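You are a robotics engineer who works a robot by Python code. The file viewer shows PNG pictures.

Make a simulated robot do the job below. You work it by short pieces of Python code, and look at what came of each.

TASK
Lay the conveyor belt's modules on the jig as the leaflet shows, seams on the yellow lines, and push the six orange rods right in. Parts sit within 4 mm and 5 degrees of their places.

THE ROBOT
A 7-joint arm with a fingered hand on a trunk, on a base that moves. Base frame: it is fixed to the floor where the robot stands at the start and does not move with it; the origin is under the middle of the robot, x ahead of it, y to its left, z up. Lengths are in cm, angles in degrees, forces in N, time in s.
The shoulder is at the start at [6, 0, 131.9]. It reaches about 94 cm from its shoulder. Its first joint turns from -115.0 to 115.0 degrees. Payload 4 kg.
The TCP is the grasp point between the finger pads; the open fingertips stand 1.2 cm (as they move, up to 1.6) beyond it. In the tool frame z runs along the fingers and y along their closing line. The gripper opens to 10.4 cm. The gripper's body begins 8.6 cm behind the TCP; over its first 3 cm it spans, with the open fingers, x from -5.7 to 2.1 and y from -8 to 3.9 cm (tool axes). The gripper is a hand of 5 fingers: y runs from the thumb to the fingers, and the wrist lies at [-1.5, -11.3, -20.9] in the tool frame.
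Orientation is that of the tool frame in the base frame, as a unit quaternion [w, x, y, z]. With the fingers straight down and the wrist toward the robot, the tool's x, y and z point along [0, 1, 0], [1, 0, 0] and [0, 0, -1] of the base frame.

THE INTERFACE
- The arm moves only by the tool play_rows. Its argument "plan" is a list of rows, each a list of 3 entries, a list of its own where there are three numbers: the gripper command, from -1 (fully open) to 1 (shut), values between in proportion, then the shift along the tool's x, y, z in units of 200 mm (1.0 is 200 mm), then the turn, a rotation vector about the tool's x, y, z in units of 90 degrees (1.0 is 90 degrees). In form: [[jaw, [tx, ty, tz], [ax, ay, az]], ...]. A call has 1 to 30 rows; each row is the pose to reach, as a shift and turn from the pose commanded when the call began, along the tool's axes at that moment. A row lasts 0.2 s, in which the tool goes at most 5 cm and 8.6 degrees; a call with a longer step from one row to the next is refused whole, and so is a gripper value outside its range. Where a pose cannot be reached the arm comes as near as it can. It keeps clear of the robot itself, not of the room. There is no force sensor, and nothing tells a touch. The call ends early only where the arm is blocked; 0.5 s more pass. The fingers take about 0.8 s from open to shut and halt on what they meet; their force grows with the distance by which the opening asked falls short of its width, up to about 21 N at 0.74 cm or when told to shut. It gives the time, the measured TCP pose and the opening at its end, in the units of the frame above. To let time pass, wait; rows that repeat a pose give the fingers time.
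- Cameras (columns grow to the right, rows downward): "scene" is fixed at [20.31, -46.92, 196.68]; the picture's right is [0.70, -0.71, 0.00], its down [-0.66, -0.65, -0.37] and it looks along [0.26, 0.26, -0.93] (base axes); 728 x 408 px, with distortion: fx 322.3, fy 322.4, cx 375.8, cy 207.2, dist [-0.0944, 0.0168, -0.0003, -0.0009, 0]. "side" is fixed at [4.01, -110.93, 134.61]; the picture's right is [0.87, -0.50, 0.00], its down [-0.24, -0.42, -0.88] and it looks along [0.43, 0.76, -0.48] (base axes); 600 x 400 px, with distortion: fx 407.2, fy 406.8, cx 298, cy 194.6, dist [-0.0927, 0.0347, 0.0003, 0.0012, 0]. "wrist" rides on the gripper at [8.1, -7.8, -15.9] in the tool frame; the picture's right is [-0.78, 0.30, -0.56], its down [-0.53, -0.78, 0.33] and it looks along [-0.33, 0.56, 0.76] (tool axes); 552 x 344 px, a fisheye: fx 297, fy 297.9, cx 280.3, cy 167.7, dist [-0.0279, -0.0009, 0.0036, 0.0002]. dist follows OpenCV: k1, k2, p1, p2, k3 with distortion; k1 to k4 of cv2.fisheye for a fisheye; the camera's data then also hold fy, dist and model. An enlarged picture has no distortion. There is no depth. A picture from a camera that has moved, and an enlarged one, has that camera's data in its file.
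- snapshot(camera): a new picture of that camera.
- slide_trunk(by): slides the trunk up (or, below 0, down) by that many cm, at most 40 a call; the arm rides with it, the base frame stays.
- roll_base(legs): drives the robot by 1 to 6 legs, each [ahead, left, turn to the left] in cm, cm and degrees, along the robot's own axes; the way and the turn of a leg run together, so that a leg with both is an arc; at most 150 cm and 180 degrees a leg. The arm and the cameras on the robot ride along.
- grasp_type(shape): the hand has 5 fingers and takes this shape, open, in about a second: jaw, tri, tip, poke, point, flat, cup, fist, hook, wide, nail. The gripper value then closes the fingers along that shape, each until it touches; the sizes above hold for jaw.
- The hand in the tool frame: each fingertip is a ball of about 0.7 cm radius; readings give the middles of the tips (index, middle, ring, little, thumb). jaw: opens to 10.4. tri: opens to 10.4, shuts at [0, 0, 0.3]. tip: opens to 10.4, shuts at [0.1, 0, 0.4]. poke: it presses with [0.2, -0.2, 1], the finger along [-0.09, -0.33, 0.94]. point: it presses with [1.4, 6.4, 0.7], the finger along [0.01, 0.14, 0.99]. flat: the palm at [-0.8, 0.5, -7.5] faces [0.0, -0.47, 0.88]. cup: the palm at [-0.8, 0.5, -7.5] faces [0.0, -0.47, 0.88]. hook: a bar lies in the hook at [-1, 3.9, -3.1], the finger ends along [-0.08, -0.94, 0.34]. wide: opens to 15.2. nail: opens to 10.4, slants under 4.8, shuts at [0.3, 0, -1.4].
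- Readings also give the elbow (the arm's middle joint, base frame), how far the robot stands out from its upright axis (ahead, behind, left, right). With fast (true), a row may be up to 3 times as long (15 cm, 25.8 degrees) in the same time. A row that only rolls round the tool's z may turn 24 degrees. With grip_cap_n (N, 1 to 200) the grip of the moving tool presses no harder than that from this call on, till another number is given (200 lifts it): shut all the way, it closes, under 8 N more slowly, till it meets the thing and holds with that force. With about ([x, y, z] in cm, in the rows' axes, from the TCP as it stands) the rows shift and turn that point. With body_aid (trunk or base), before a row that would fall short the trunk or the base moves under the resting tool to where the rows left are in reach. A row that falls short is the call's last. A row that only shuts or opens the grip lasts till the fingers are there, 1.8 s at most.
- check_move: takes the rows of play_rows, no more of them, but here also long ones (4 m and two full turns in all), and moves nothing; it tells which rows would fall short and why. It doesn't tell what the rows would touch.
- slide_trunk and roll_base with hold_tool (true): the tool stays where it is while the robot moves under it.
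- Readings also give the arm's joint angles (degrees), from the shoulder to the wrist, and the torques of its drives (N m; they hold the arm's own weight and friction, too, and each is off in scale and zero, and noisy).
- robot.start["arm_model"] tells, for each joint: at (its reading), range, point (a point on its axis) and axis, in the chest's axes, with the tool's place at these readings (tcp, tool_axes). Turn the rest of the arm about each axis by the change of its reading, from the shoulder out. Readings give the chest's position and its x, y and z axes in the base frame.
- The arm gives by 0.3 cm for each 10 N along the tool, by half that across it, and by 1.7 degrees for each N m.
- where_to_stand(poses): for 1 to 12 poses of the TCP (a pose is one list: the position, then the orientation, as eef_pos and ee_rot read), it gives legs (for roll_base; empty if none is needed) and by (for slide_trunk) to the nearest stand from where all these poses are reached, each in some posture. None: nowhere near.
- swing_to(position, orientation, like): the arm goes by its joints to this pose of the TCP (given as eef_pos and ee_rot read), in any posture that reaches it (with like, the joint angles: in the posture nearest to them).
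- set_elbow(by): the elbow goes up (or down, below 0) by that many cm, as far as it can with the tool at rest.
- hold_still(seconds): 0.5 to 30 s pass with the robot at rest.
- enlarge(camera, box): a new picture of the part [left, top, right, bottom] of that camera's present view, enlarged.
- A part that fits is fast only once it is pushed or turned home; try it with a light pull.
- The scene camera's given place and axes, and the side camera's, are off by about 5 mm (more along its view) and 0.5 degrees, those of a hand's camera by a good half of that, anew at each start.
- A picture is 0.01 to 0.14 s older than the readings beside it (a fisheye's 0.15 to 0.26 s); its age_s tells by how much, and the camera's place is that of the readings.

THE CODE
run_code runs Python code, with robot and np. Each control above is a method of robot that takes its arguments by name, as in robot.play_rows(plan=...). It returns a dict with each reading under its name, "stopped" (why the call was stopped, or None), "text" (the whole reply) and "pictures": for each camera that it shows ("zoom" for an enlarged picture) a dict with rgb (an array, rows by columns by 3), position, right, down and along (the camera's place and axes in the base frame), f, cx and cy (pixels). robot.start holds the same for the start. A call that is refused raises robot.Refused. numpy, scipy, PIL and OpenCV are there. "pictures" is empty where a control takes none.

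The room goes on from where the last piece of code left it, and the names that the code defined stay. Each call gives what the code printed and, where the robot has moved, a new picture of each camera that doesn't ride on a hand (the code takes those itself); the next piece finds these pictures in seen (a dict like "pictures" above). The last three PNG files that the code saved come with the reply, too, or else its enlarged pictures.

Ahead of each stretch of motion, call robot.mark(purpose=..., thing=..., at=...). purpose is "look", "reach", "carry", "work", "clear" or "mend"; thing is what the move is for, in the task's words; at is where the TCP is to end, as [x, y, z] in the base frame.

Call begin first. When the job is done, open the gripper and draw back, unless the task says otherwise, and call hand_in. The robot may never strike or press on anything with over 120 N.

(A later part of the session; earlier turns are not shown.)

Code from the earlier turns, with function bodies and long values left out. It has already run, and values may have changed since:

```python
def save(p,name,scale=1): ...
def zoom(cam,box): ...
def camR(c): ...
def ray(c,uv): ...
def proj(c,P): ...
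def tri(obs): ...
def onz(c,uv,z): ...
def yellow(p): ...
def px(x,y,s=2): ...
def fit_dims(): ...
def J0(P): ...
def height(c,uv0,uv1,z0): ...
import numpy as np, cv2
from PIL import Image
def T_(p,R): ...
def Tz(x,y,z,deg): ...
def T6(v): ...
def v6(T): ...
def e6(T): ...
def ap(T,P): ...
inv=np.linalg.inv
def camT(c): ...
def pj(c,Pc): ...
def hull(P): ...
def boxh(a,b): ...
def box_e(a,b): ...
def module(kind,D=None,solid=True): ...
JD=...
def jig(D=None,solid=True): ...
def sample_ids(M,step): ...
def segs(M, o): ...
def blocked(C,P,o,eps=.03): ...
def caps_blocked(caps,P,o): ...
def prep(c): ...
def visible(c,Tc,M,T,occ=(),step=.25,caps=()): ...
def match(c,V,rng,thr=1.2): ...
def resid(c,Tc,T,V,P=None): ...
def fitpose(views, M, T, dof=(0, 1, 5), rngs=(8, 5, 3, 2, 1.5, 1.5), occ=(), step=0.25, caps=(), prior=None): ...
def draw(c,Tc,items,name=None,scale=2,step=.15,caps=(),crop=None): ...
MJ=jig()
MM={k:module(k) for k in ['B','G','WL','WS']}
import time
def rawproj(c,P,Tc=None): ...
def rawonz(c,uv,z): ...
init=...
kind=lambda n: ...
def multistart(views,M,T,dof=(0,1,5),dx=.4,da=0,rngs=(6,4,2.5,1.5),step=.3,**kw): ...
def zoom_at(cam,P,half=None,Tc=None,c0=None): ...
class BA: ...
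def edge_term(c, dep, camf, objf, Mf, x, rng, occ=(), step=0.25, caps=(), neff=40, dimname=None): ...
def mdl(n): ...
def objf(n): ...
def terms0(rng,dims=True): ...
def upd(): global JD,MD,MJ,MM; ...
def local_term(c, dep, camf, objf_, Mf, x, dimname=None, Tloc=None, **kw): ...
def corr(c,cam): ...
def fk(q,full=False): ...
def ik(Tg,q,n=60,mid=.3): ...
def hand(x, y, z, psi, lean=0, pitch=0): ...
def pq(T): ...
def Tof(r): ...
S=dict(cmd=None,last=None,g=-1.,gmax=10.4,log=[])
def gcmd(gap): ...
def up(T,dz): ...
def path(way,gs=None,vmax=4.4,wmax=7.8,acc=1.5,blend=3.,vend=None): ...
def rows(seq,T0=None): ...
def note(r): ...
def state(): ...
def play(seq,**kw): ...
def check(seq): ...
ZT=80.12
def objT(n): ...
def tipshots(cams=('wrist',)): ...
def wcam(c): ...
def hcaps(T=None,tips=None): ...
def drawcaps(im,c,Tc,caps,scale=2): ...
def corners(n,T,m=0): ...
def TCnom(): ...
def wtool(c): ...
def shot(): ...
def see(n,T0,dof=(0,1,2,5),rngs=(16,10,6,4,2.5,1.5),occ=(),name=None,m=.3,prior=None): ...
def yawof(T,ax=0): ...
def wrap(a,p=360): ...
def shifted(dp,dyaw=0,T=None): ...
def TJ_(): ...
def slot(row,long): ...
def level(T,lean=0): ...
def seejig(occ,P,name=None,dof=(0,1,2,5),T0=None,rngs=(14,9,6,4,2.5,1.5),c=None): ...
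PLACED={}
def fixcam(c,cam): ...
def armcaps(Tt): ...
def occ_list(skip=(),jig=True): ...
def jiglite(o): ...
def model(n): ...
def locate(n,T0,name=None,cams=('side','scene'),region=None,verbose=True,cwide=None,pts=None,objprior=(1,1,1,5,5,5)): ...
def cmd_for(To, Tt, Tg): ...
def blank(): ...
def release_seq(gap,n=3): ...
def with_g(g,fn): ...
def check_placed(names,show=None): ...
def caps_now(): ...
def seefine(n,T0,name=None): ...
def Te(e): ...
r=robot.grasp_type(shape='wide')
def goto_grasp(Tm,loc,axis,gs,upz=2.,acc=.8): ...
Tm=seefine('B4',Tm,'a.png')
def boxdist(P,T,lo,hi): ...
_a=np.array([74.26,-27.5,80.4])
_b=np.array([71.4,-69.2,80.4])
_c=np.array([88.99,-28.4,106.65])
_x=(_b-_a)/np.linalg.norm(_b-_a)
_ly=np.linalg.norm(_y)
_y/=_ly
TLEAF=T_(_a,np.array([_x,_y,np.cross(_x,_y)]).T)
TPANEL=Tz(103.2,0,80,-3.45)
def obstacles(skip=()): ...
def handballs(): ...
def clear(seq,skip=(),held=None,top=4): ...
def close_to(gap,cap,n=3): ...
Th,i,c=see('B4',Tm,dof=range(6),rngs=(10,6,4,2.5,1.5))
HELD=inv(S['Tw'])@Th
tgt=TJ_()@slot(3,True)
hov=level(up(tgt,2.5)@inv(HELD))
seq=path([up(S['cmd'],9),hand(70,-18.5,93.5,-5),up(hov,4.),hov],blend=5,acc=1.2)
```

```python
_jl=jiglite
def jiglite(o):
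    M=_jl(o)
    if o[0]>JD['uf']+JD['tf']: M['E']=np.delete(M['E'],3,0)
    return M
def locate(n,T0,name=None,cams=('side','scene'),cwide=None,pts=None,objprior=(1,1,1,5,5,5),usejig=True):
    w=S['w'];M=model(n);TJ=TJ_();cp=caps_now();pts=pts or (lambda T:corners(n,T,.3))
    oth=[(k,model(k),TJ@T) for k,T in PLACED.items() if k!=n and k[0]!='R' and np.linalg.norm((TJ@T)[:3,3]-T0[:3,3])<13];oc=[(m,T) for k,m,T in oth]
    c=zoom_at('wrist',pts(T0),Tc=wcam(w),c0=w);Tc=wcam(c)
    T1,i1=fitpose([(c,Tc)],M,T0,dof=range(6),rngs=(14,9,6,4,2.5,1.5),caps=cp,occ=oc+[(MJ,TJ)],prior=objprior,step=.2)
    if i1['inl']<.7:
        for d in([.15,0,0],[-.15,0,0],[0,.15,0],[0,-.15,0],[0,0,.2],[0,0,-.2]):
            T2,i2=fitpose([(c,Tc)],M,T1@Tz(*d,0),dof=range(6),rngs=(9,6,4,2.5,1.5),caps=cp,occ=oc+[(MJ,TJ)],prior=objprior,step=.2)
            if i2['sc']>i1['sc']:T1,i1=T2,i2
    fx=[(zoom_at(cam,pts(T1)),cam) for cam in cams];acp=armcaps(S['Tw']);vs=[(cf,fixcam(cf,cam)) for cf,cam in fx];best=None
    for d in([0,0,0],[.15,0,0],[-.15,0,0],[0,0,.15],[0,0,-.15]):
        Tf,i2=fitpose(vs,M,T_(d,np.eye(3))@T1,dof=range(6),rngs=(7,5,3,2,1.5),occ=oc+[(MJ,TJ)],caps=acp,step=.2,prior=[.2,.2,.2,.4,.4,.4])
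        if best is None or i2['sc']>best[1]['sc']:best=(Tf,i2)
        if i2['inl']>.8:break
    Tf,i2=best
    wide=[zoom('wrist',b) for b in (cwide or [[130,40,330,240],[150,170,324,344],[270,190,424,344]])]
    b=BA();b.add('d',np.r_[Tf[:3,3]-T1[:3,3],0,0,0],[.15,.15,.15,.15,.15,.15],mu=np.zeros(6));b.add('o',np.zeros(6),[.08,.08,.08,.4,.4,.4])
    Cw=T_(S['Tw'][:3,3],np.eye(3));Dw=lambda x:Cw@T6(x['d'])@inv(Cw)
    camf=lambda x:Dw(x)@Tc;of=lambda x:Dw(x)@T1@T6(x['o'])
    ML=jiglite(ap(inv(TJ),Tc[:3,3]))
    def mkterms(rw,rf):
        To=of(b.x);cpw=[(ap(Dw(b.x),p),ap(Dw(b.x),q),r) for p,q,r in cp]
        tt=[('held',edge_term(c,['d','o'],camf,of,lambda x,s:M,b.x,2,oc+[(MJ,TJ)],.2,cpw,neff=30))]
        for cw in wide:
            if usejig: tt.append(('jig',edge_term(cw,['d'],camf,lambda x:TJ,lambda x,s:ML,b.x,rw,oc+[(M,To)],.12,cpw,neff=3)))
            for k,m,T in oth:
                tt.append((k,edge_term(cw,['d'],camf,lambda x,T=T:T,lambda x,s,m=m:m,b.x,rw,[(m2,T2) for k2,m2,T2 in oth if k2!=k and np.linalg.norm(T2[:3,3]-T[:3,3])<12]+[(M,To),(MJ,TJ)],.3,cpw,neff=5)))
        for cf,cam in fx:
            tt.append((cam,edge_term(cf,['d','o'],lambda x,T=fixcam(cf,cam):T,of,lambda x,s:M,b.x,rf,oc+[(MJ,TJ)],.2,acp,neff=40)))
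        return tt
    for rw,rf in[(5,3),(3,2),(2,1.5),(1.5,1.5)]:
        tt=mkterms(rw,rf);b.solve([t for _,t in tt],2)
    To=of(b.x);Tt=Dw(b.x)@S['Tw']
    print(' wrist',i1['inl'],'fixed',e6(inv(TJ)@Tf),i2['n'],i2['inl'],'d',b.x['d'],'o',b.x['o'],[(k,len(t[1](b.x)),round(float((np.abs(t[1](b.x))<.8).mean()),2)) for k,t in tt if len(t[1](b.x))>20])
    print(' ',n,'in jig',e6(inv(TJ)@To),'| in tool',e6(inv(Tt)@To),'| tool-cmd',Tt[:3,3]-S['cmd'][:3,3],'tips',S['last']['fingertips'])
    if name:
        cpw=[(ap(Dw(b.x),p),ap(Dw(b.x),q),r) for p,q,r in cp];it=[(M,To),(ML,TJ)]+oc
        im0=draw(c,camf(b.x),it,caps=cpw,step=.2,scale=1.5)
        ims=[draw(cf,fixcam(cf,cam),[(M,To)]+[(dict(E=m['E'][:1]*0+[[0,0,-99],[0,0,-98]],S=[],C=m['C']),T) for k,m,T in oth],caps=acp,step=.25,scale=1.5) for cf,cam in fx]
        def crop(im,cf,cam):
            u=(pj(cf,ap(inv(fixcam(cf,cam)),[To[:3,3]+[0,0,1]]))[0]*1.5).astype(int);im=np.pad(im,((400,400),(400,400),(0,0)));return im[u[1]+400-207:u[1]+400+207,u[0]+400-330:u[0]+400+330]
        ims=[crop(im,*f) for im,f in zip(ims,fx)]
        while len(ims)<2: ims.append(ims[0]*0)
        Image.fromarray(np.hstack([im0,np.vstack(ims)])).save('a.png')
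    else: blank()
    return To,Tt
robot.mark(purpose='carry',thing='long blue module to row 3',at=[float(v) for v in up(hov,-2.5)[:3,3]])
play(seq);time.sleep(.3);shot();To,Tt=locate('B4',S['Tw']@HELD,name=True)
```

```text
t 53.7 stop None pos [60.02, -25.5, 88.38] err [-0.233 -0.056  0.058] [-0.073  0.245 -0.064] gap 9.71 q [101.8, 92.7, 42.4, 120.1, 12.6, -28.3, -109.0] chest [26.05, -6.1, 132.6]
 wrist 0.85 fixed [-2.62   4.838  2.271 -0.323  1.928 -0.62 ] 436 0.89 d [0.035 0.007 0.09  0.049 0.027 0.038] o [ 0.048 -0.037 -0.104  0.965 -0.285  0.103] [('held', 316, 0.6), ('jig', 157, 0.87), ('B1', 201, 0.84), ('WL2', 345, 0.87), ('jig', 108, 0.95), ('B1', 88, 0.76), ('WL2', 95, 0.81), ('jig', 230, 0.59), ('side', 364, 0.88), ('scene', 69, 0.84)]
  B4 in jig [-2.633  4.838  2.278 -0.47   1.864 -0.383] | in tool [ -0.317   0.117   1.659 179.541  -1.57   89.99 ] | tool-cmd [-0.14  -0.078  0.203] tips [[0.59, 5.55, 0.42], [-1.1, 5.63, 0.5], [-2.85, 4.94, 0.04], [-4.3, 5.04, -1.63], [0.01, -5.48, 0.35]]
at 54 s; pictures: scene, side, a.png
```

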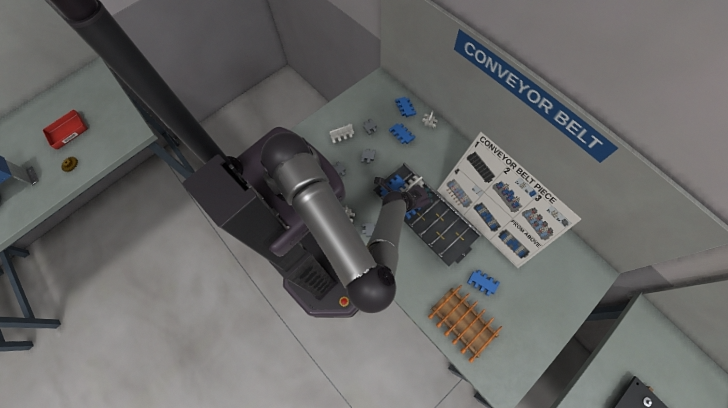

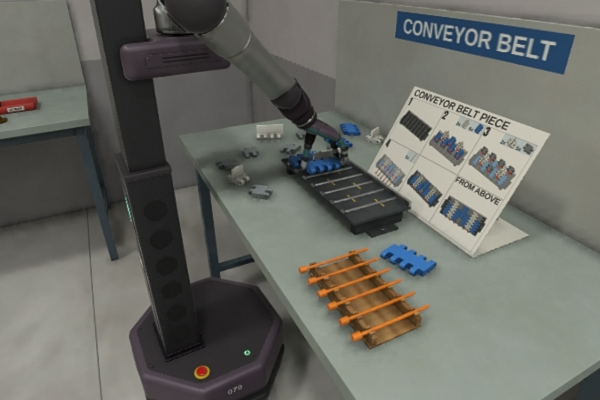

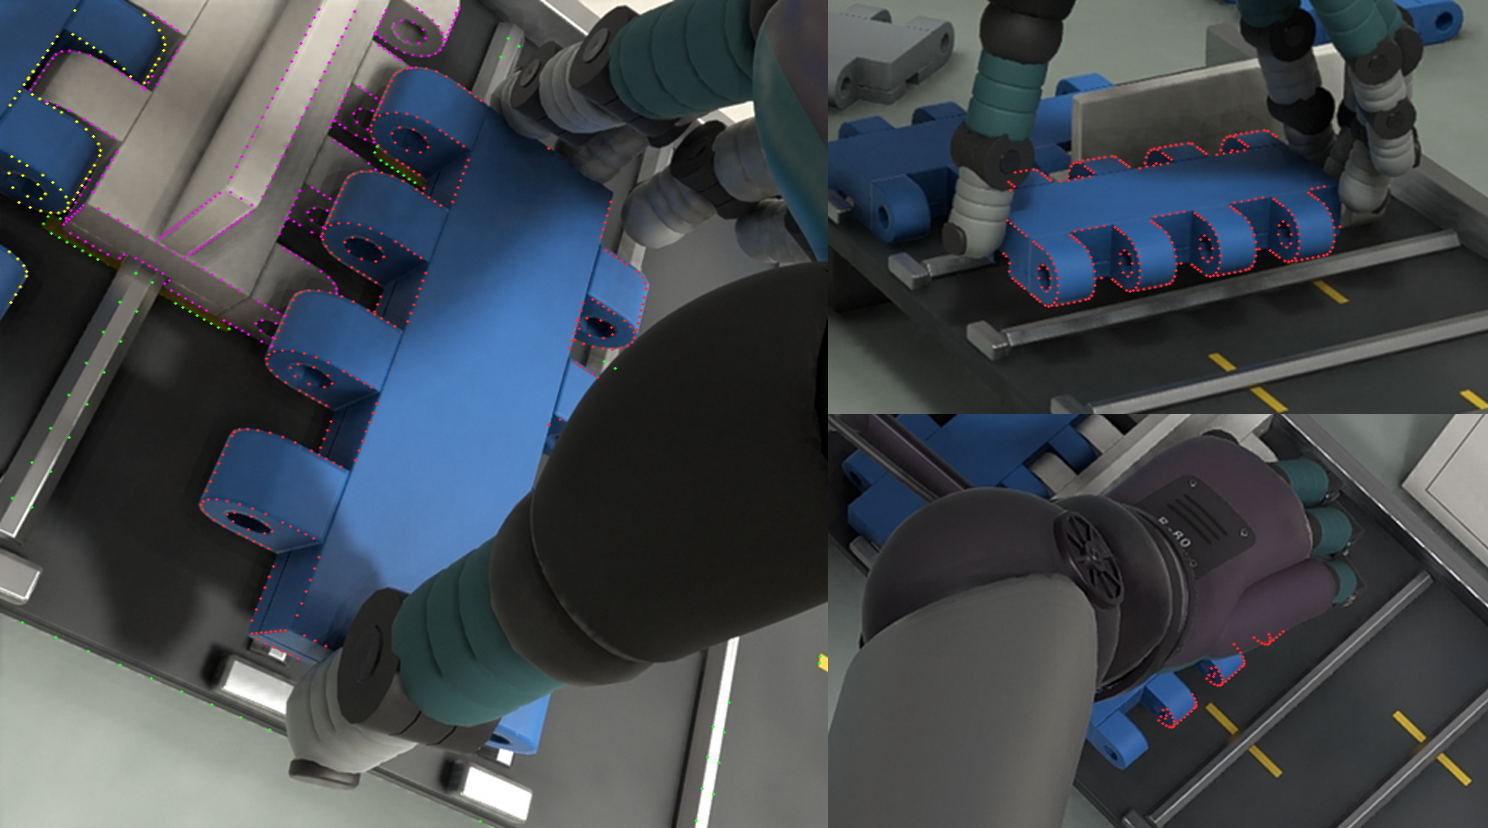

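```python
def stepto(n,z,acc=.4,vmax=4.4,name=None,**kw):
    global To,Tt,HELD
    HELD=inv(Tt)@To
    play(path([cmd_for(To,Tt,up(tgt,z))],acc=acc,vmax=vmax,wmax=min(7.8,vmax*2)))
    time.sleep(.3);shot();To,Tt=locate(n,S['Tw']@HELD,name=name,**kw)
tgt=TJ_()@slot(3,True)@Tz(-.02,0.02,0,0)
stepto('B4',1.75)
```

```text
t 55.1 stop None pos [60.1, -25.39, 87.9] err [-0.222 -0.11   0.107] [-0.08   0.259 -0.201] gap 9.63 q [103.7, 94.9, 42.1, 119.3, 9.6, -26.8, -109.2] chest [26.04, -6.1, 132.6]
 wrist 0.83 fixed [-2.523  4.943  1.744 -1.047  0.435  0.254] 431 0.92 d [ 0.005  0.061  0.023  0.071 -0.148 -0.011] o [ 0.051 -0.059 -0.084  0.213 -0.401  0.294] [('held', 318, 0.72), ('jig', 153, 0.82), ('B1', 199, 0.68), ('WL2', 329, 0.76), ('jig', 111, 0.83), ('B1', 91, 0.54), ('WL2', 86, 0.55), ('jig', 234, 0.74), ('side', 373, 0.92), ('scene', 55, 0.91)]
  B4 in jig [-2.505  4.964  1.728 -0.897  0.457  0.277] | in tool [ -0.351   0.103   1.63  178.635  -2.094  89.73 ] | tool-cmd [-0.116 -0.103  0.152] tips [[0.59, 5.55, 0.42], [-1.1, 5.63, 0.5], [-2.85, 4.94, 0.04], [-4.3, 5.04, -1.63], [0.03, -5.59, 0.29]]
at 55 s; pictures: scene, side
```

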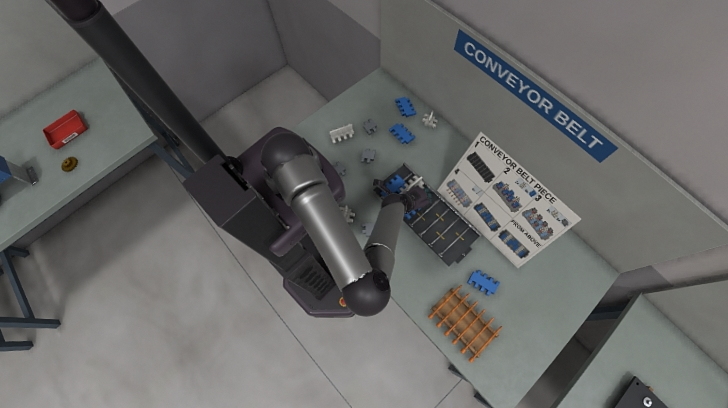

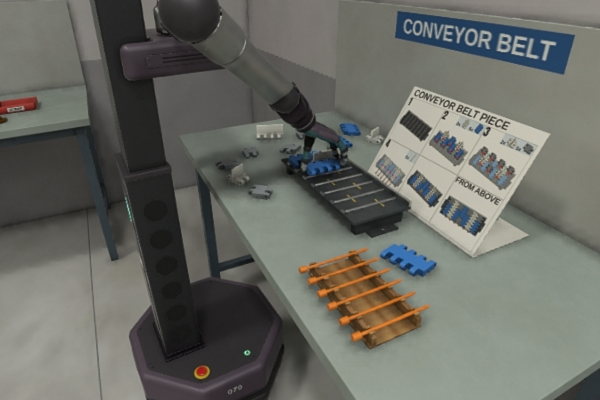

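```python
stepto('B4',0.02,acc=.2,vmax=.6,name=True)
```

```text
t 57.4 stop None pos [60.22, -25.36, 86.25] err [-0.084 -0.112  0.161] [-0.164  0.091  0.249] gap 9.63 q [104.6, 97.7, 41.1, 116.8, 7.1, -25.0, -109.1] chest [26.04, -6.09, 132.6]
 wrist 0.81 fixed [-2.569  4.957  0.061  0.163  0.446 -0.007] 403 0.86 d [ 0.012 -0.054 -0.005  0.123 -0.067 -0.108] o [ 0.017 -0.019 -0.033  0.445 -0.211  0.067] [('held', 254, 0.8), ('jig', 128, 0.96), ('B1', 199, 0.84), ('WL2', 332, 0.85), ('jig', 93, 0.95), ('B1', 71, 0.9), ('WL2', 73, 0.73), ('jig', 206, 0.57), ('side', 356, 0.85), ('scene', 46, 0.91)]
  B4 in jig [-2.562  4.963  0.058  0.164  0.391  0.045] | in tool [ -0.349  -0.002   1.623 178.961  -2.653  89.921] | tool-cmd [-0.069 -0.16   0.185] tips [[0.53, 5.44, 0.38], [-1.14, 5.53, 0.51], [-2.85, 4.94, 0.04], [-4.3, 5.04, -1.63], [-0.11, -5.6, 0.12]]
at 57 s; pictures: scene, side, a.png
```

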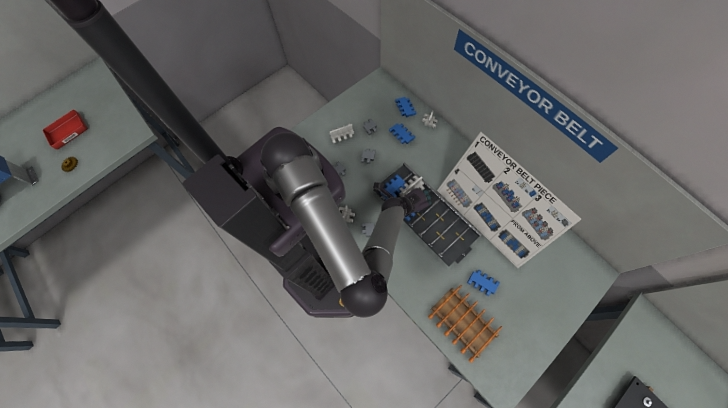

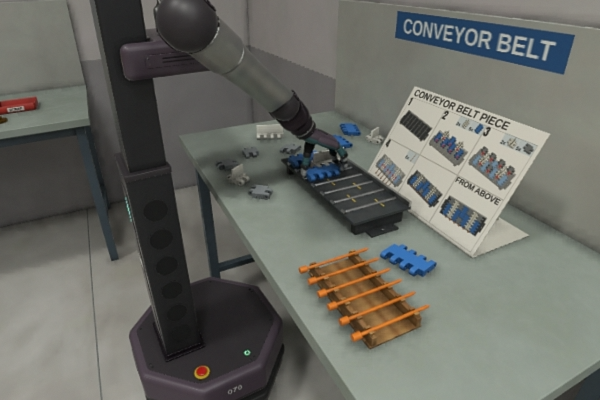

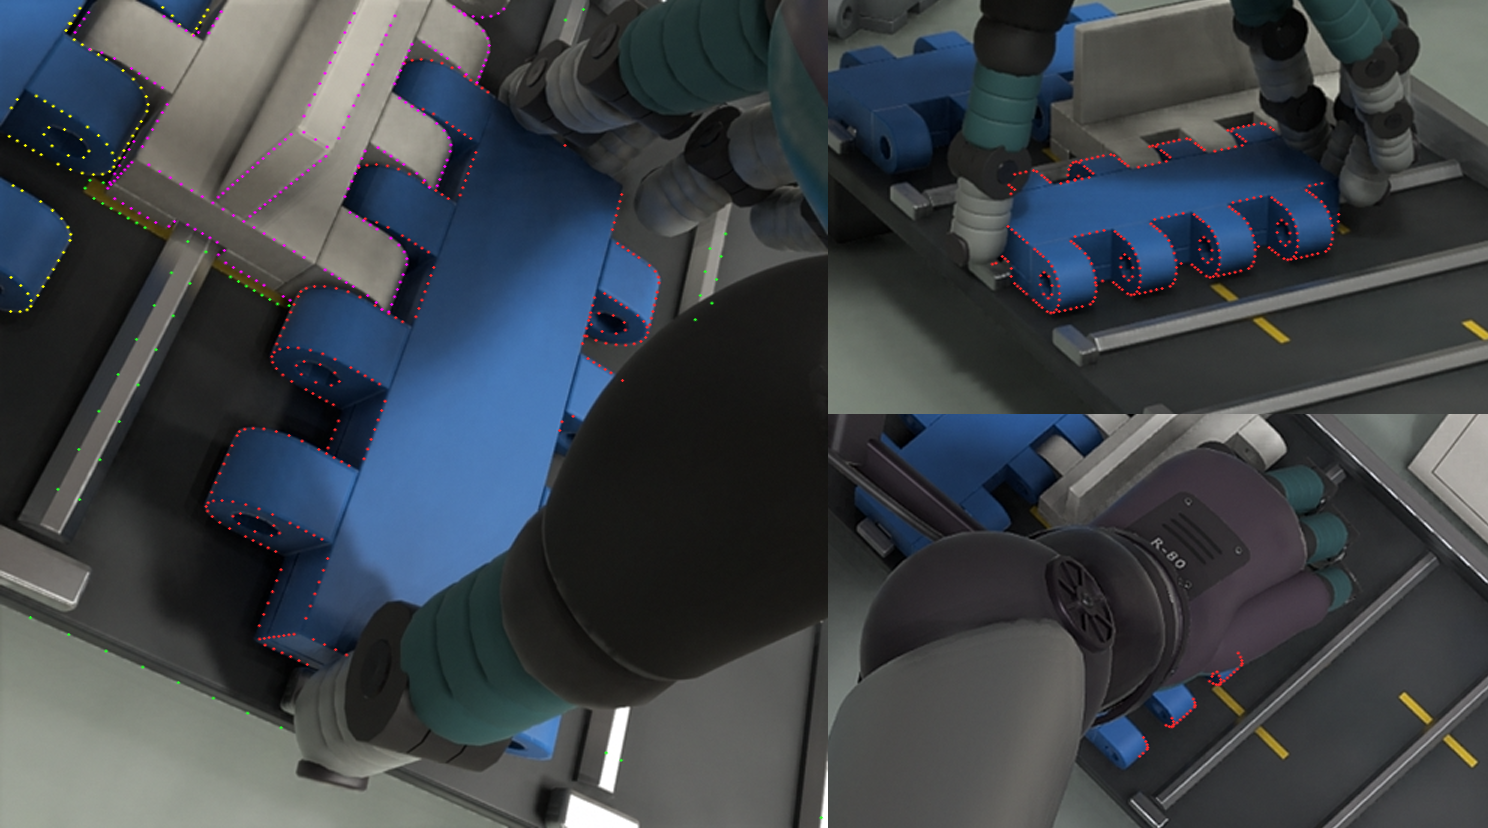

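```python
def mk(purpose,thing,T): robot.mark(purpose=purpose,thing=thing,at=[round(float(v),1) for v in T[:3,3]])
def over(n,z,off=(0,0),dpsi=0,lean=0):
    T=objT(n);p=ap(T,[off[0],off[1],0]);return hand(p[0],p[1],ZT+z,wrap(yawof(T)+dpsi),lean)
PLACED['B4']=inv(TJ_())@To
hov=over('B3',5.3,(0,.25))
mk('clear','long blue module in row 3',up(S['cmd'],6));play(release_seq(11.2))
mk('reach','long blue module for row 4',up(hov,-4))
seq=path([up(S['cmd'],7.5),up(hov,6),hov],[gcmd(11.2),gcmd(12),gcmd(11.8)],blend=4);check(seq);clear(seq,top=6)
```

```text
t 63.6 stop None pos [60.23, -25.34, 86.23] err [-0.074 -0.092  0.141] [-0.164  0.091  0.249] gap 11.25 q [104.5, 97.8, 41.1, 116.7, 7.1, -25.0, -109.1] chest [26.04, -6.09, 132.6]
17 rows: every row is in reach
fingertips at the last pose, as now bent (base frame): [[83.7, 6.6, 85.4], [85.4, 6.5, 85.2], [87.1, 6.3, 85.5], [88.3, 5.2, 87.2], [82.9, -5.9, 85.4]]
clearance [('WL2', (0.4, 0)), ('B4', (0.6, 0)), ('deck', (1.3, 0)), ('WL2fin', (2.9, 5)), ('B3', (3.1, 16)), ('fence', (3.3, 0))] of 17
at 64 s; pictures: scene, side
```

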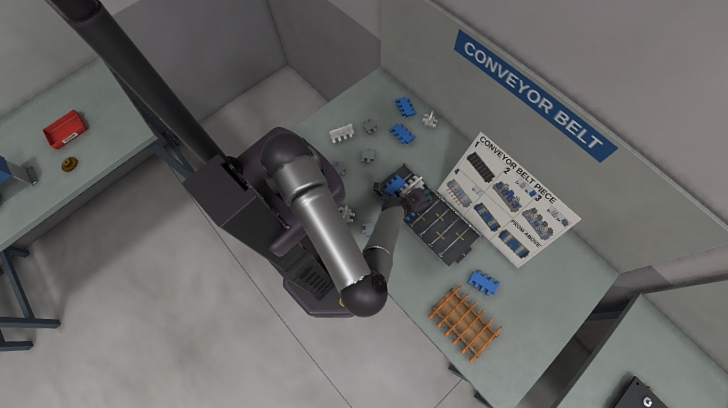

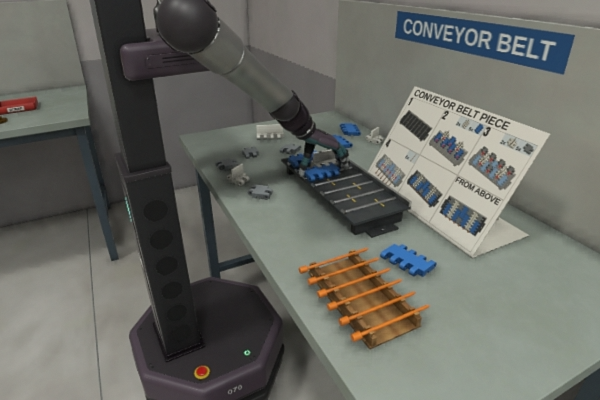

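```python
play(seq);time.sleep(.3);shot();Tm=seefine('B3',objT('B3'))
PLACED.update(check_placed(['B4','WL2']))
assert np.linalg.norm(Tm[:3,3]-objT('B3')[:3,3])<.7
goto_grasp(Tm,[0,.25,1.3],1,[11.5,11.2])
time.sleep(.3);shot();Tm=seefine('B3',Tm,'a.png');print('in tool',e6(inv(S['Tw'])@Tm),S['last']['fingertips'])
```

```text
t 67.6 stop None pos [83.56, 0.35, 85.21] err [-0.076 -0.012 -0.21 ] [-0.102  0.235 -0.239] gap 11.94 q [23.5, 87.6, 29.1, 67.6, 11.7, 35.2, -113.3] chest [26.32, -5.89, 132.48]
B3 [84.185  0.333 79.949 -0.109  0.075 83.825] {'n': 413, 'inl': 0.91, 'rms': 0.29, 'sc': 320.05741614988506}
B4 [-2.609  5.008  0.016  0.219 -0.061 -0.043] {'n': 886, 'inl': 0.88, 'rms': 0.29, 'sc': 658.1829367021811}
WL2 [ 2.465 10.042  0.009  0.193 -0.141  0.157] {'n': 882, 'inl': 0.91, 'rms': 0.31, 'sc': 685.6373101407253}
step [ 0.107  0.219 -3.95 ] 0.19801604547545537
t 70.4 stop None pos [83.81, 0.49, 81.4] err [ 0.067 -0.091 -0.07 ] [-0.096  0.349  0.027] gap 11.1 q [21.7, 93.6, 28.2, 61.3, 12.6, 36.0, -115.8] chest [26.26, -6.01, 132.8]
B3 [84.086  0.731 80.072 -0.143  0.183 83.492] {'n': 309, 'inl': 0.89, 'rms': 0.32, 'sc': 224.86089427278608}
in tool [ -0.27    0.303   1.33  179.55   -0.078  90.617] [[0.6, 6.11, 0.11], [-1.19, 6.38, 0.21], [-2.85, 6.17, -0.12], [-4.37, 5.94, -2.13], [0.01, -6.1, 0.0]]
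at 70 s; pictures: scene, side, a.png
```

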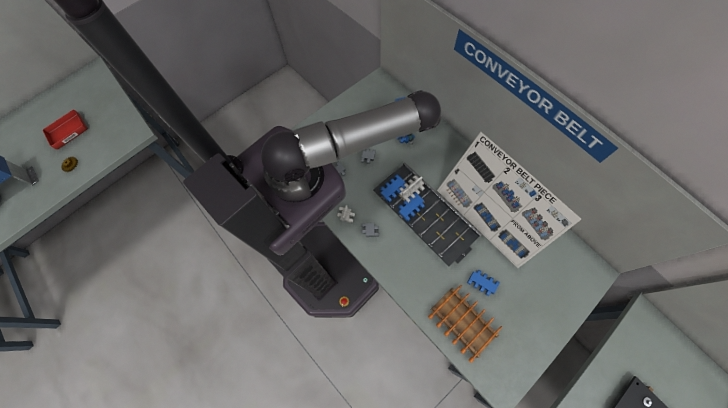

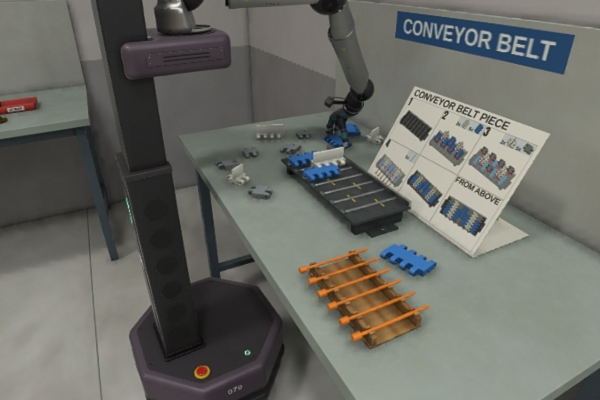

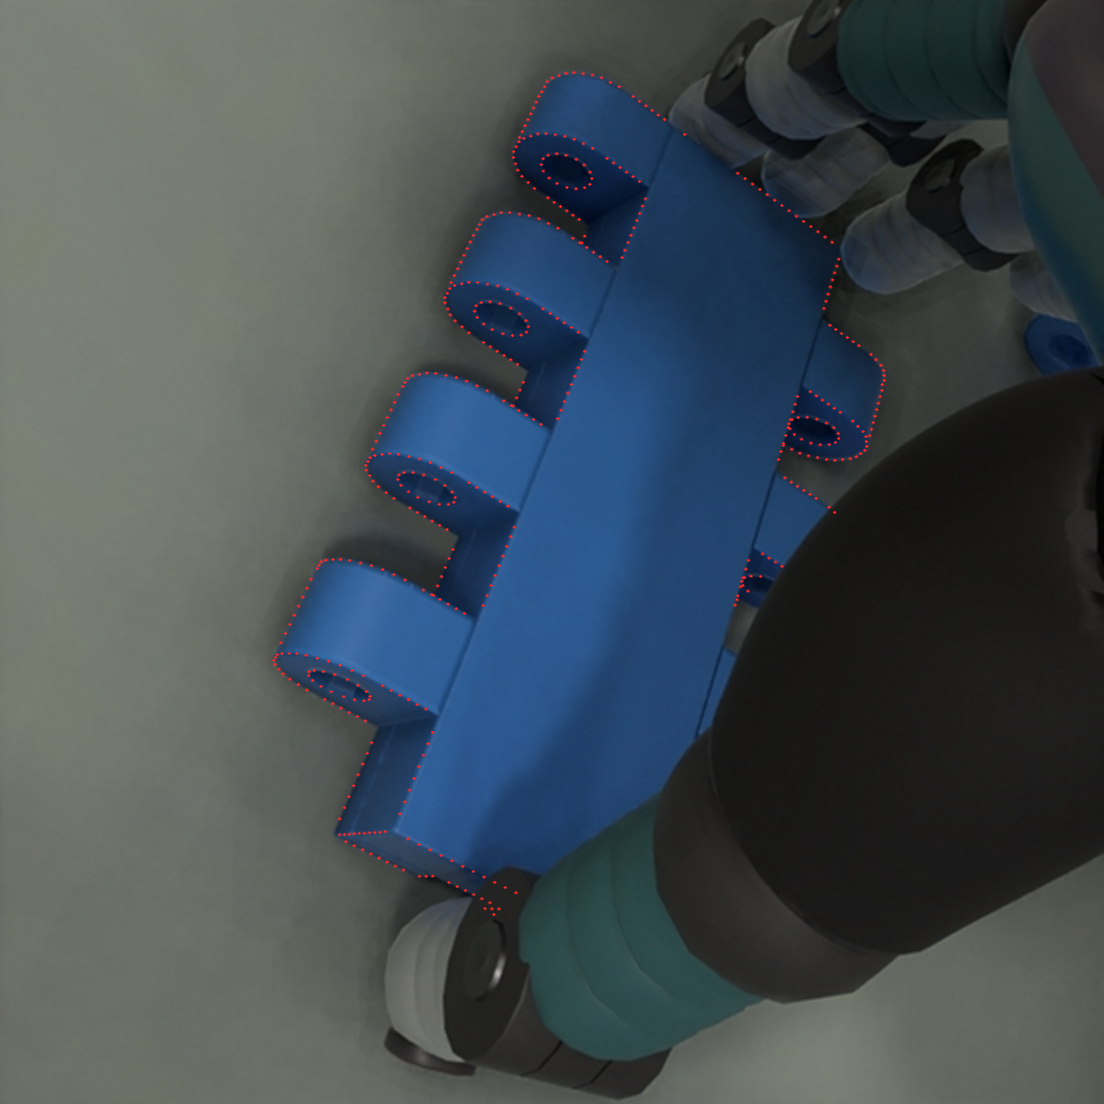

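```python
shot();Tm=seefine('B3',Tm,'a.png');print('in tool',e6(inv(S['Tw'])@Tm))
c=zoom_at('side',corners('B3',Tm));T,i=fitpose([(c,fixcam(c,'side'))],MM['B'],objT('B3'),dof=(0,1,5),caps=armcaps(S['Tw']));print(e6(T),e6(objT('B3')),i)
draw(c,fixcam(c,'side'),[(MM['B'],objT('B3'))],'b.png');
```

```text
B3 [84.085  0.731 80.072 -0.14   0.204 83.489] {'n': 309, 'inl': 0.89, 'rms': 0.32, 'sc': 226.6577095802142}
in tool [ -0.269   0.301   1.33  179.551  -0.098  90.617]
[83.927  0.676 80.123  0.     0.    83.443] [83.885  0.335 80.123  0.     0.    83.816] {'n': 302, 'inl': 0.85, 'rms': 0.34, 'sc': 202.97438655351112}
at 70 s; pictures: a.png, b.png
```

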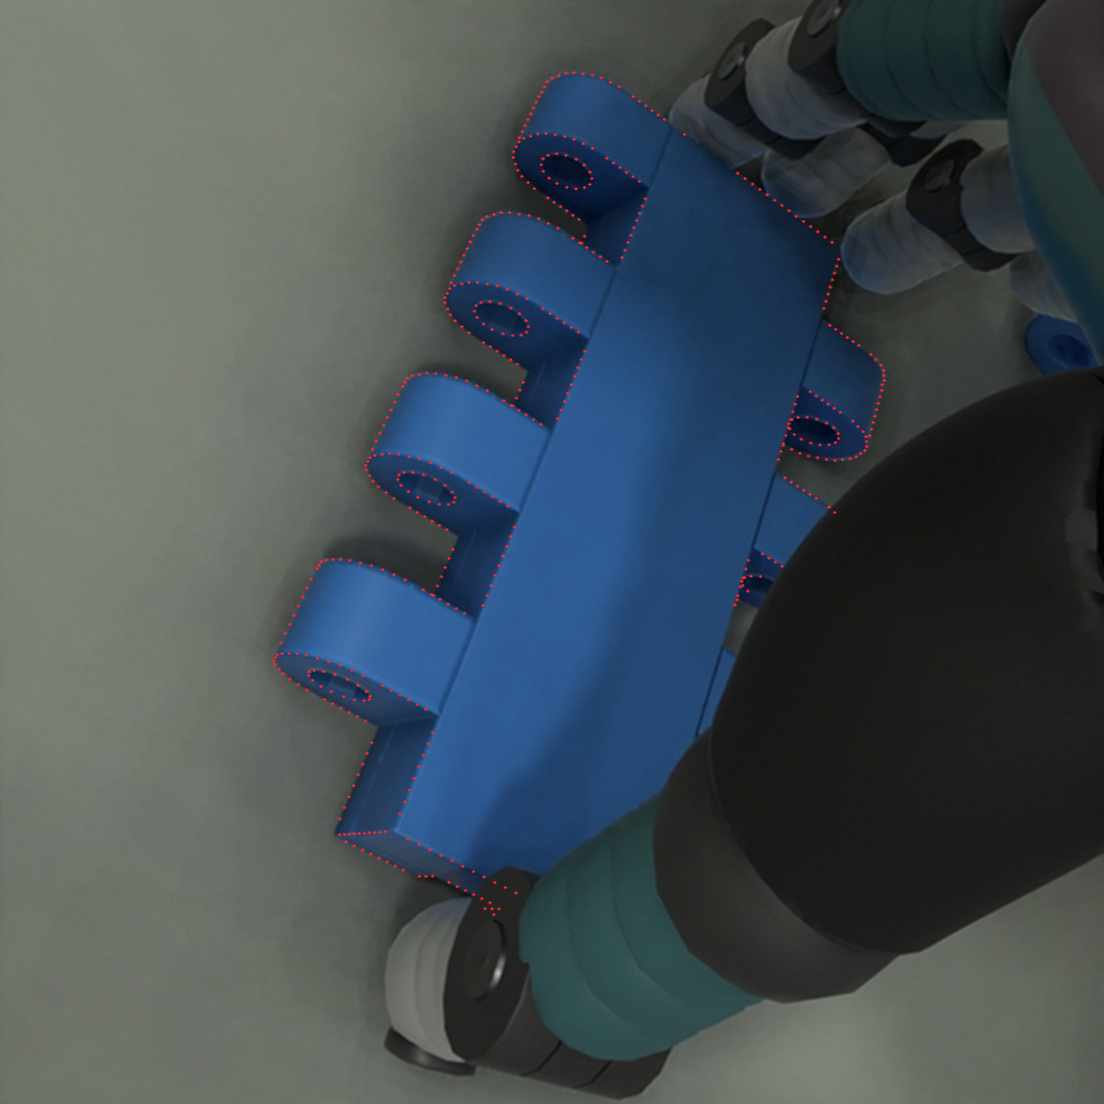

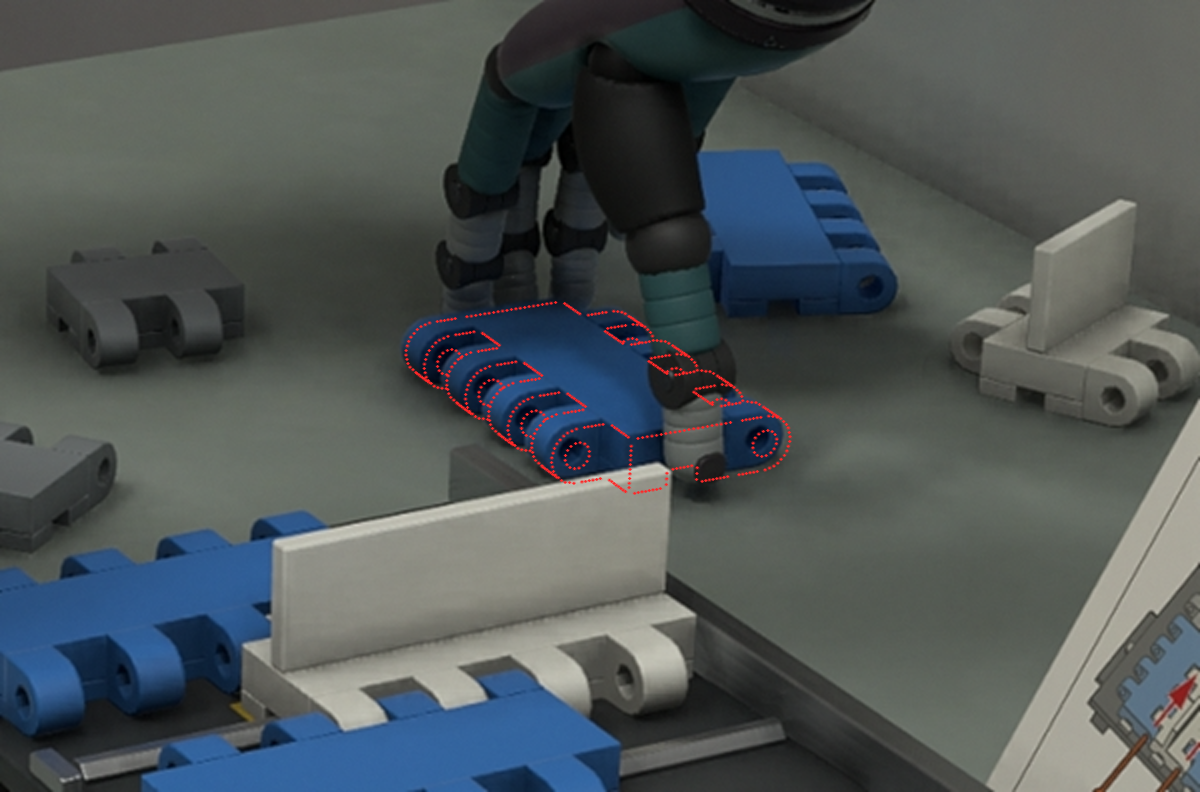

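```python
def tips_now():
    r=robot.check_move(plan=[[S['g'],[0,0,0],[0,0,0]]]);k=[k for k in r if 'fingertips' in k][0]
    return ap(inv(S['cmd']),np.array(r[k]))
print(tips_now(),S['g'],(1-S['g'])/2*15.2);blank()
```

```text
[[ 0.691  6.181  0.17 ]
 [-1.099  6.368  0.27 ]
 [-2.742  6.038 -0.03 ]
 [-4.276  5.797 -2.03 ]
 [ 0.105 -6.125 -0.03 ]] -0.4736842105263157 11.2
at 70 s; pictures: scene, side
```

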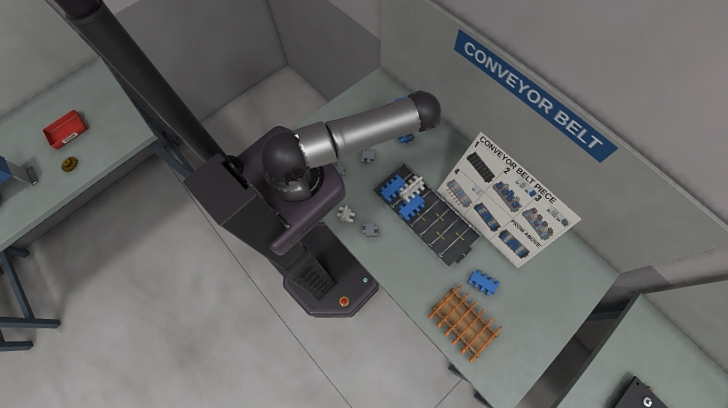

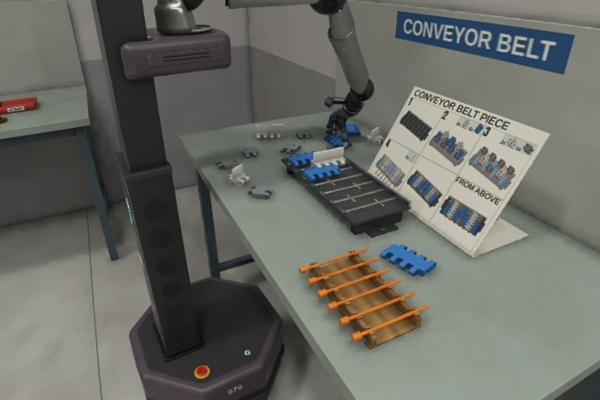

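```python
_path=path
def path(way,gs=None,**kw):
    seq=_path(way,gs,**kw)
    if gs is None: return [(S['g'],T) for g,T in seq]
    st=2*.9/S['gmax'];g0=S['g'];out=[];gf=gs[-1]
    G=[g for g,T in seq]
    for k,(g,T) in enumerate(seq):
        rest=np.array(G[k:])
        if np.all(np.abs(rest-gf)<st) and abs(gf-g0)>2*.35/S['gmax']: g0=gf
        elif abs(g-g0)>=st and abs(g-gf)>=st: g0=g
        out.append((float(g0),T))
    return out
def close_to(gap,cap):
    r=play([(gcmd(gap),S['cmd'].copy())],grip_cap_n=cap);print(r['fingertips'])
def release_seq(gap,n=1): return [(gcmd(gap),S['cmd'].copy())]
def held_now(n,T0,name=None):
    time.sleep(.3);shot();Th,i,c=see(n,T0,dof=range(6),rngs=(12,8,5,3,2,1.5),name=name);H=inv(S['Tw'])@Th;print(i,'in tool',e6(H));return H
close_to(9.4,7);HELD=held_now('B3',Tm)
tgt=TJ_()@slot(4,True);hov=level(up(tgt,2.6)@inv(HELD));print(e6(hov))
seq=path([up(S['cmd'],10),hand(68,-21,94,20),up(hov,4.5),hov],blend=5,acc=1.2);check(seq);clear(seq,['B3'],('B3',HELD),6);blank()
```

```text
t 71.8 stop None pos [83.72, 0.5, 81.47] err [-0.023 -0.081  0.   ] [-0.211  0.355  0.027] gap 9.95 q [21.6, 93.4, 28.1, 61.5, 12.5, 35.9, -115.7] chest [26.25, -6.01, 132.8]
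[[0.58, 5.77, 0.32], [-1.11, 5.57, 0.22], [-2.76, 5.32, 0.0], [-4.23, 5.3, -1.75], [0.0, -5.41, 0.38]]
{'n': 277, 'inl': 0.89, 'rms': 0.3, 'sc': 207.55374944717374} in tool [ -0.334   0.272   1.436 179.687   0.016  90.432]
[  64.785  -30.638   88.626 -180.       0.      87.066]
18 rows: every row is in reach
fingertips at the last pose, as now bent (base frame): [[70.5, -30.4, 88.3], [70.3, -32.1, 88.3], [69.9, -33.6, 88.6], [69.8, -35.2, 90.3], [59.2, -30.4, 88.4]]
clearance [('table', (0.5, 0)), ('B4', (1.0, 17)), ('fence', (1.3, 17)), ('B2', (2.1, 0)), ('deck', (2.6, 17)), ('WL2fin', (2.8, 9))] of 18
at 72 s; pictures: scene, side
```

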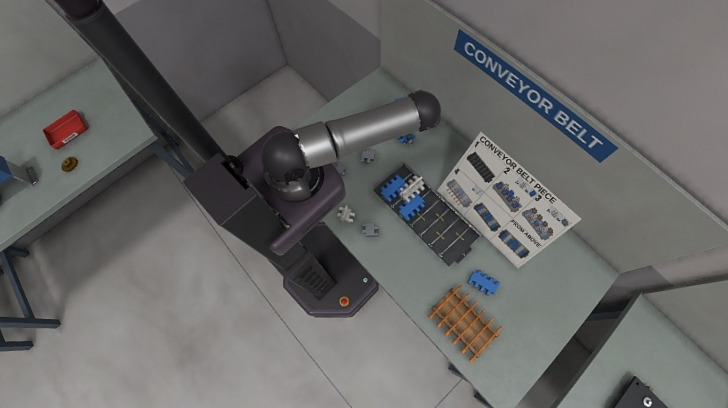

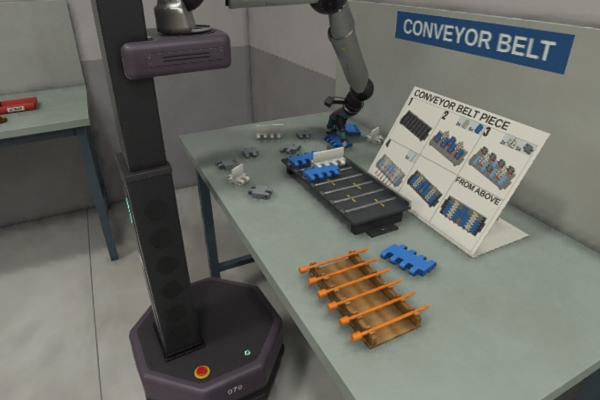

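```python
print(tips_now())
mk('carry','long blue module to row 4',up(hov,-2))
play(seq);time.sleep(.3);shot();To,Tt=locate('B3',S['Tw']@HELD@Tz(0,0,-.2,0),name=True)
```

```text
[[ 0.65   5.783  0.37 ]
 [-1.083  5.562  0.37 ]
 [-2.627  5.221  0.07 ]
 [-4.229  5.289 -1.63 ]
 [ 0.068 -5.518  0.27 ]]
t 76.8 stop None pos [64.87, -30.61, 88.63] err [0.085 0.028 0.004] [ 0.162 -0.004  0.017] gap 9.42 q [93.1, 86.8, 43.3, 109.8, 20.6, -18.1, -107.3] chest [26.1, -6.07, 132.23]
 wrist 0.25 fixed [ 2.682 -0.014  2.688 -1.464 -1.898  0.617] 353 0.17 d [ 0.226  0.115  0.058 -0.011 -0.195  0.21 ] o [-0.01   0.008  0.027 -0.027  0.07   0.001] [('held', 318, 0.26), ('jig', 68, 0.43), ('WL2', 252, 0.49), ('B4', 68, 0.26), ('jig', 121, 0.27), ('WL2', 65, 0.12), ('B4', 171, 0.26), ('jig', 213, 0.57), ('side', 353, 0.16)]
  B3 in jig [ 2.724  0.073  2.642 -1.417 -1.75   0.944] | in tool [ -0.159   0.226   1.454 178.359   1.589  89.649] | tool-cmd [ 0.26  -0.116  0.057] tips [[0.61, 5.36, 0.43], [-1.08, 5.37, 0.47], [-2.69, 5.54, 0.0], [-4.31, 5.17, -1.57], [0.0, -5.41, 0.38]]
at 77 s; pictures: scene, side, a.png
```

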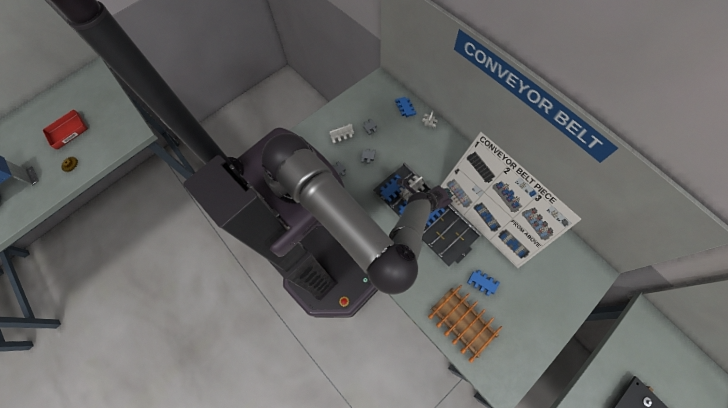

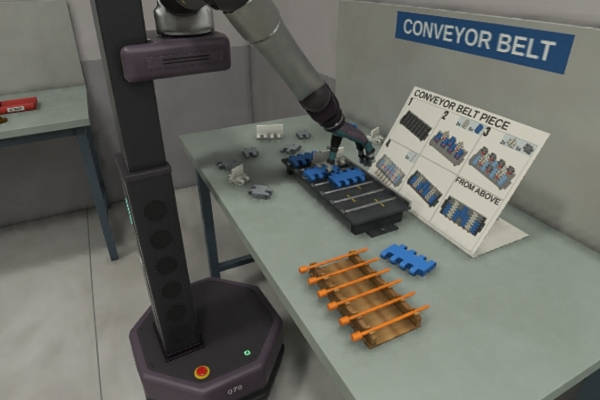

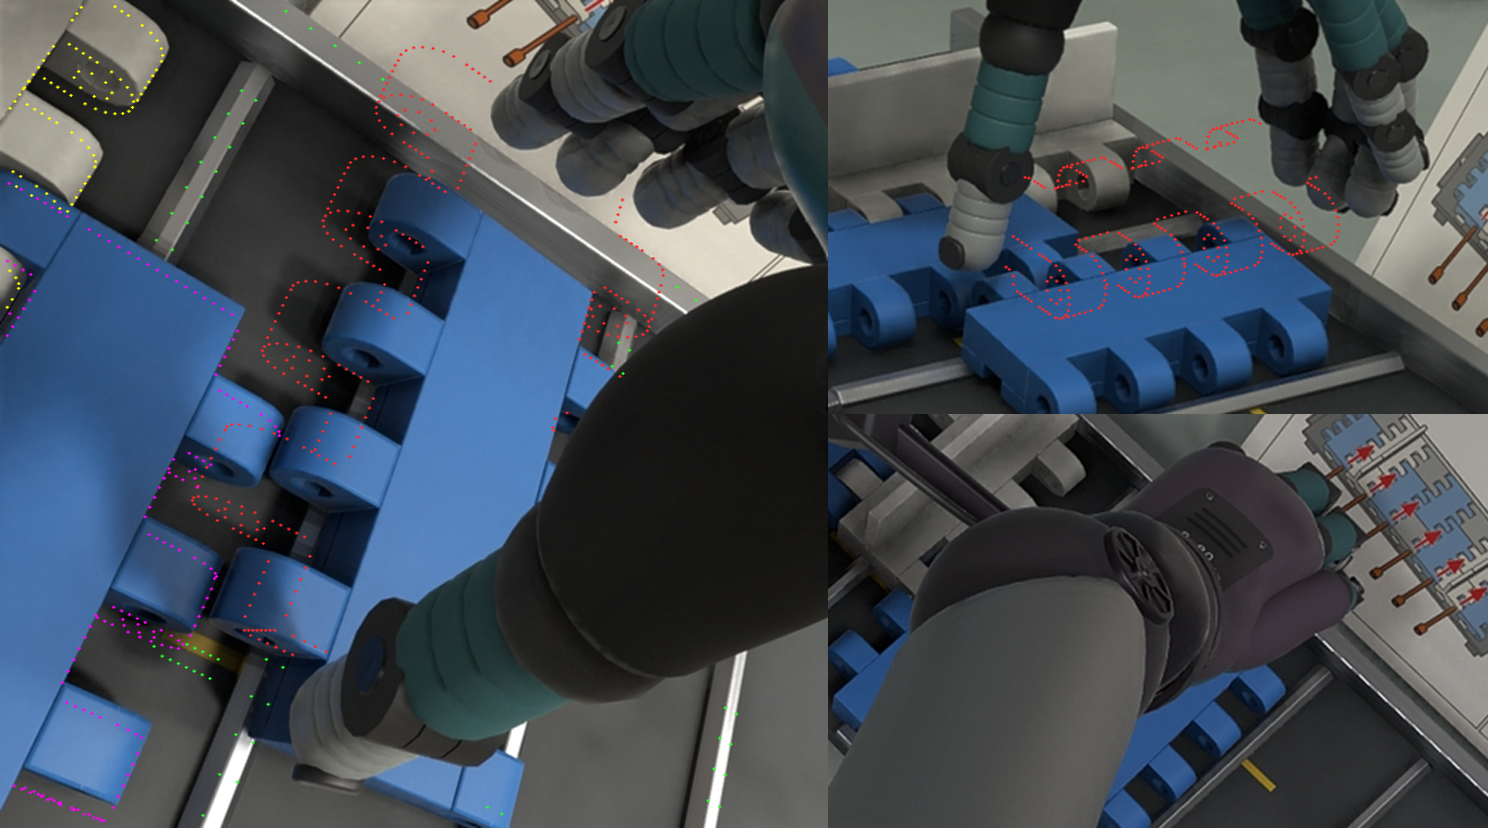

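```python
TJ=TJ_();best=None;acp=armcaps(S['Tw'])
T0=TJ@Tz(2.3,-1.6,.3,0);c=zoom_at('side',corners('B3',T0,1));vs=[(c,fixcam(c,'side'))];cw=zoom_at('wrist',corners('B3',T0,1),Tc=wcam(S['w']),c0=S['w'])
for v in(-1.2,-1.6,-2.):
  for a in(-4,0,4):
    T,i=fitpose(vs,MM['B'],TJ@Tz(2.4,v,.3,a),dof=range(6),rngs=(12,8,5,3,2,1.5),caps=acp,step=.3,prior=[1,1,.3,5,3,5])
    if best is None or i['sc']>best[1]['sc']:best=(T,i)
print(e6(inv(TJ)@best[0]),best[1])
To,Tt=locate('B3',best[0],name=True)
print(check_placed(['B1','WL2','B4']).keys())
```

```text
[ 2.377 -1.879  0.541  5.084  0.216  0.646] {'n': 286, 'inl': 0.38, 'rms': 0.37, 'sc': 84.28086629593427}
 wrist 0.35 fixed [ 1.09  -0.931  2.586 -4.343 12.505 -4.842] 423 0.24 d [-0.2   -0.014 -0.002  0.178 -0.287 -0.21 ] o [-0.005  0.013  0.003  0.358 -0.11   0.016] [('held', 308, 0.37), ('jig', 76, 0.09), ('WL2', 253, 0.17), ('B4', 95, 0.36), ('jig', 125, 0.14), ('WL2', 58, 0.29), ('B4', 189, 0.23), ('jig', 210, 0.32), ('side', 376, 0.22), ('scene', 47, 0.21)]
  B3 in jig [ 1.09  -0.918  2.577 -4.445 12.596 -4.727] | in tool [ -0.995  -0.994   1.447 175.106 -12.8    95.005] | tool-cmd [-0.165 -0.245 -0.003] tips [[0.61, 5.36, 0.43], [-1.08, 5.37, 0.47], [-2.69, 5.54, 0.0], [-4.31, 5.17, -1.57], [0.0, -5.41, 0.38]]
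B1 [-2.542 15.027  0.041  0.083 -0.001  0.096] {'n': 739, 'inl': 0.91, 'rms': 0.28, 'sc': 533.4461942945193}
WL2 [ 2.457 10.041  0.017  0.204 -0.085  0.127] {'n': 538, 'inl': 0.91, 'rms': 0.3, 'sc': 406.6300976725363}
B4 [-2.644  4.989  0.049  0.259 -0.089  0.219] {'n': 378, 'inl': 0.78, 'rms': 0.33, 'sc': 237.93495949700642}
dict_keys(['B1', 'WL2', 'B4'])
at 77 s; pictures: a.png
```

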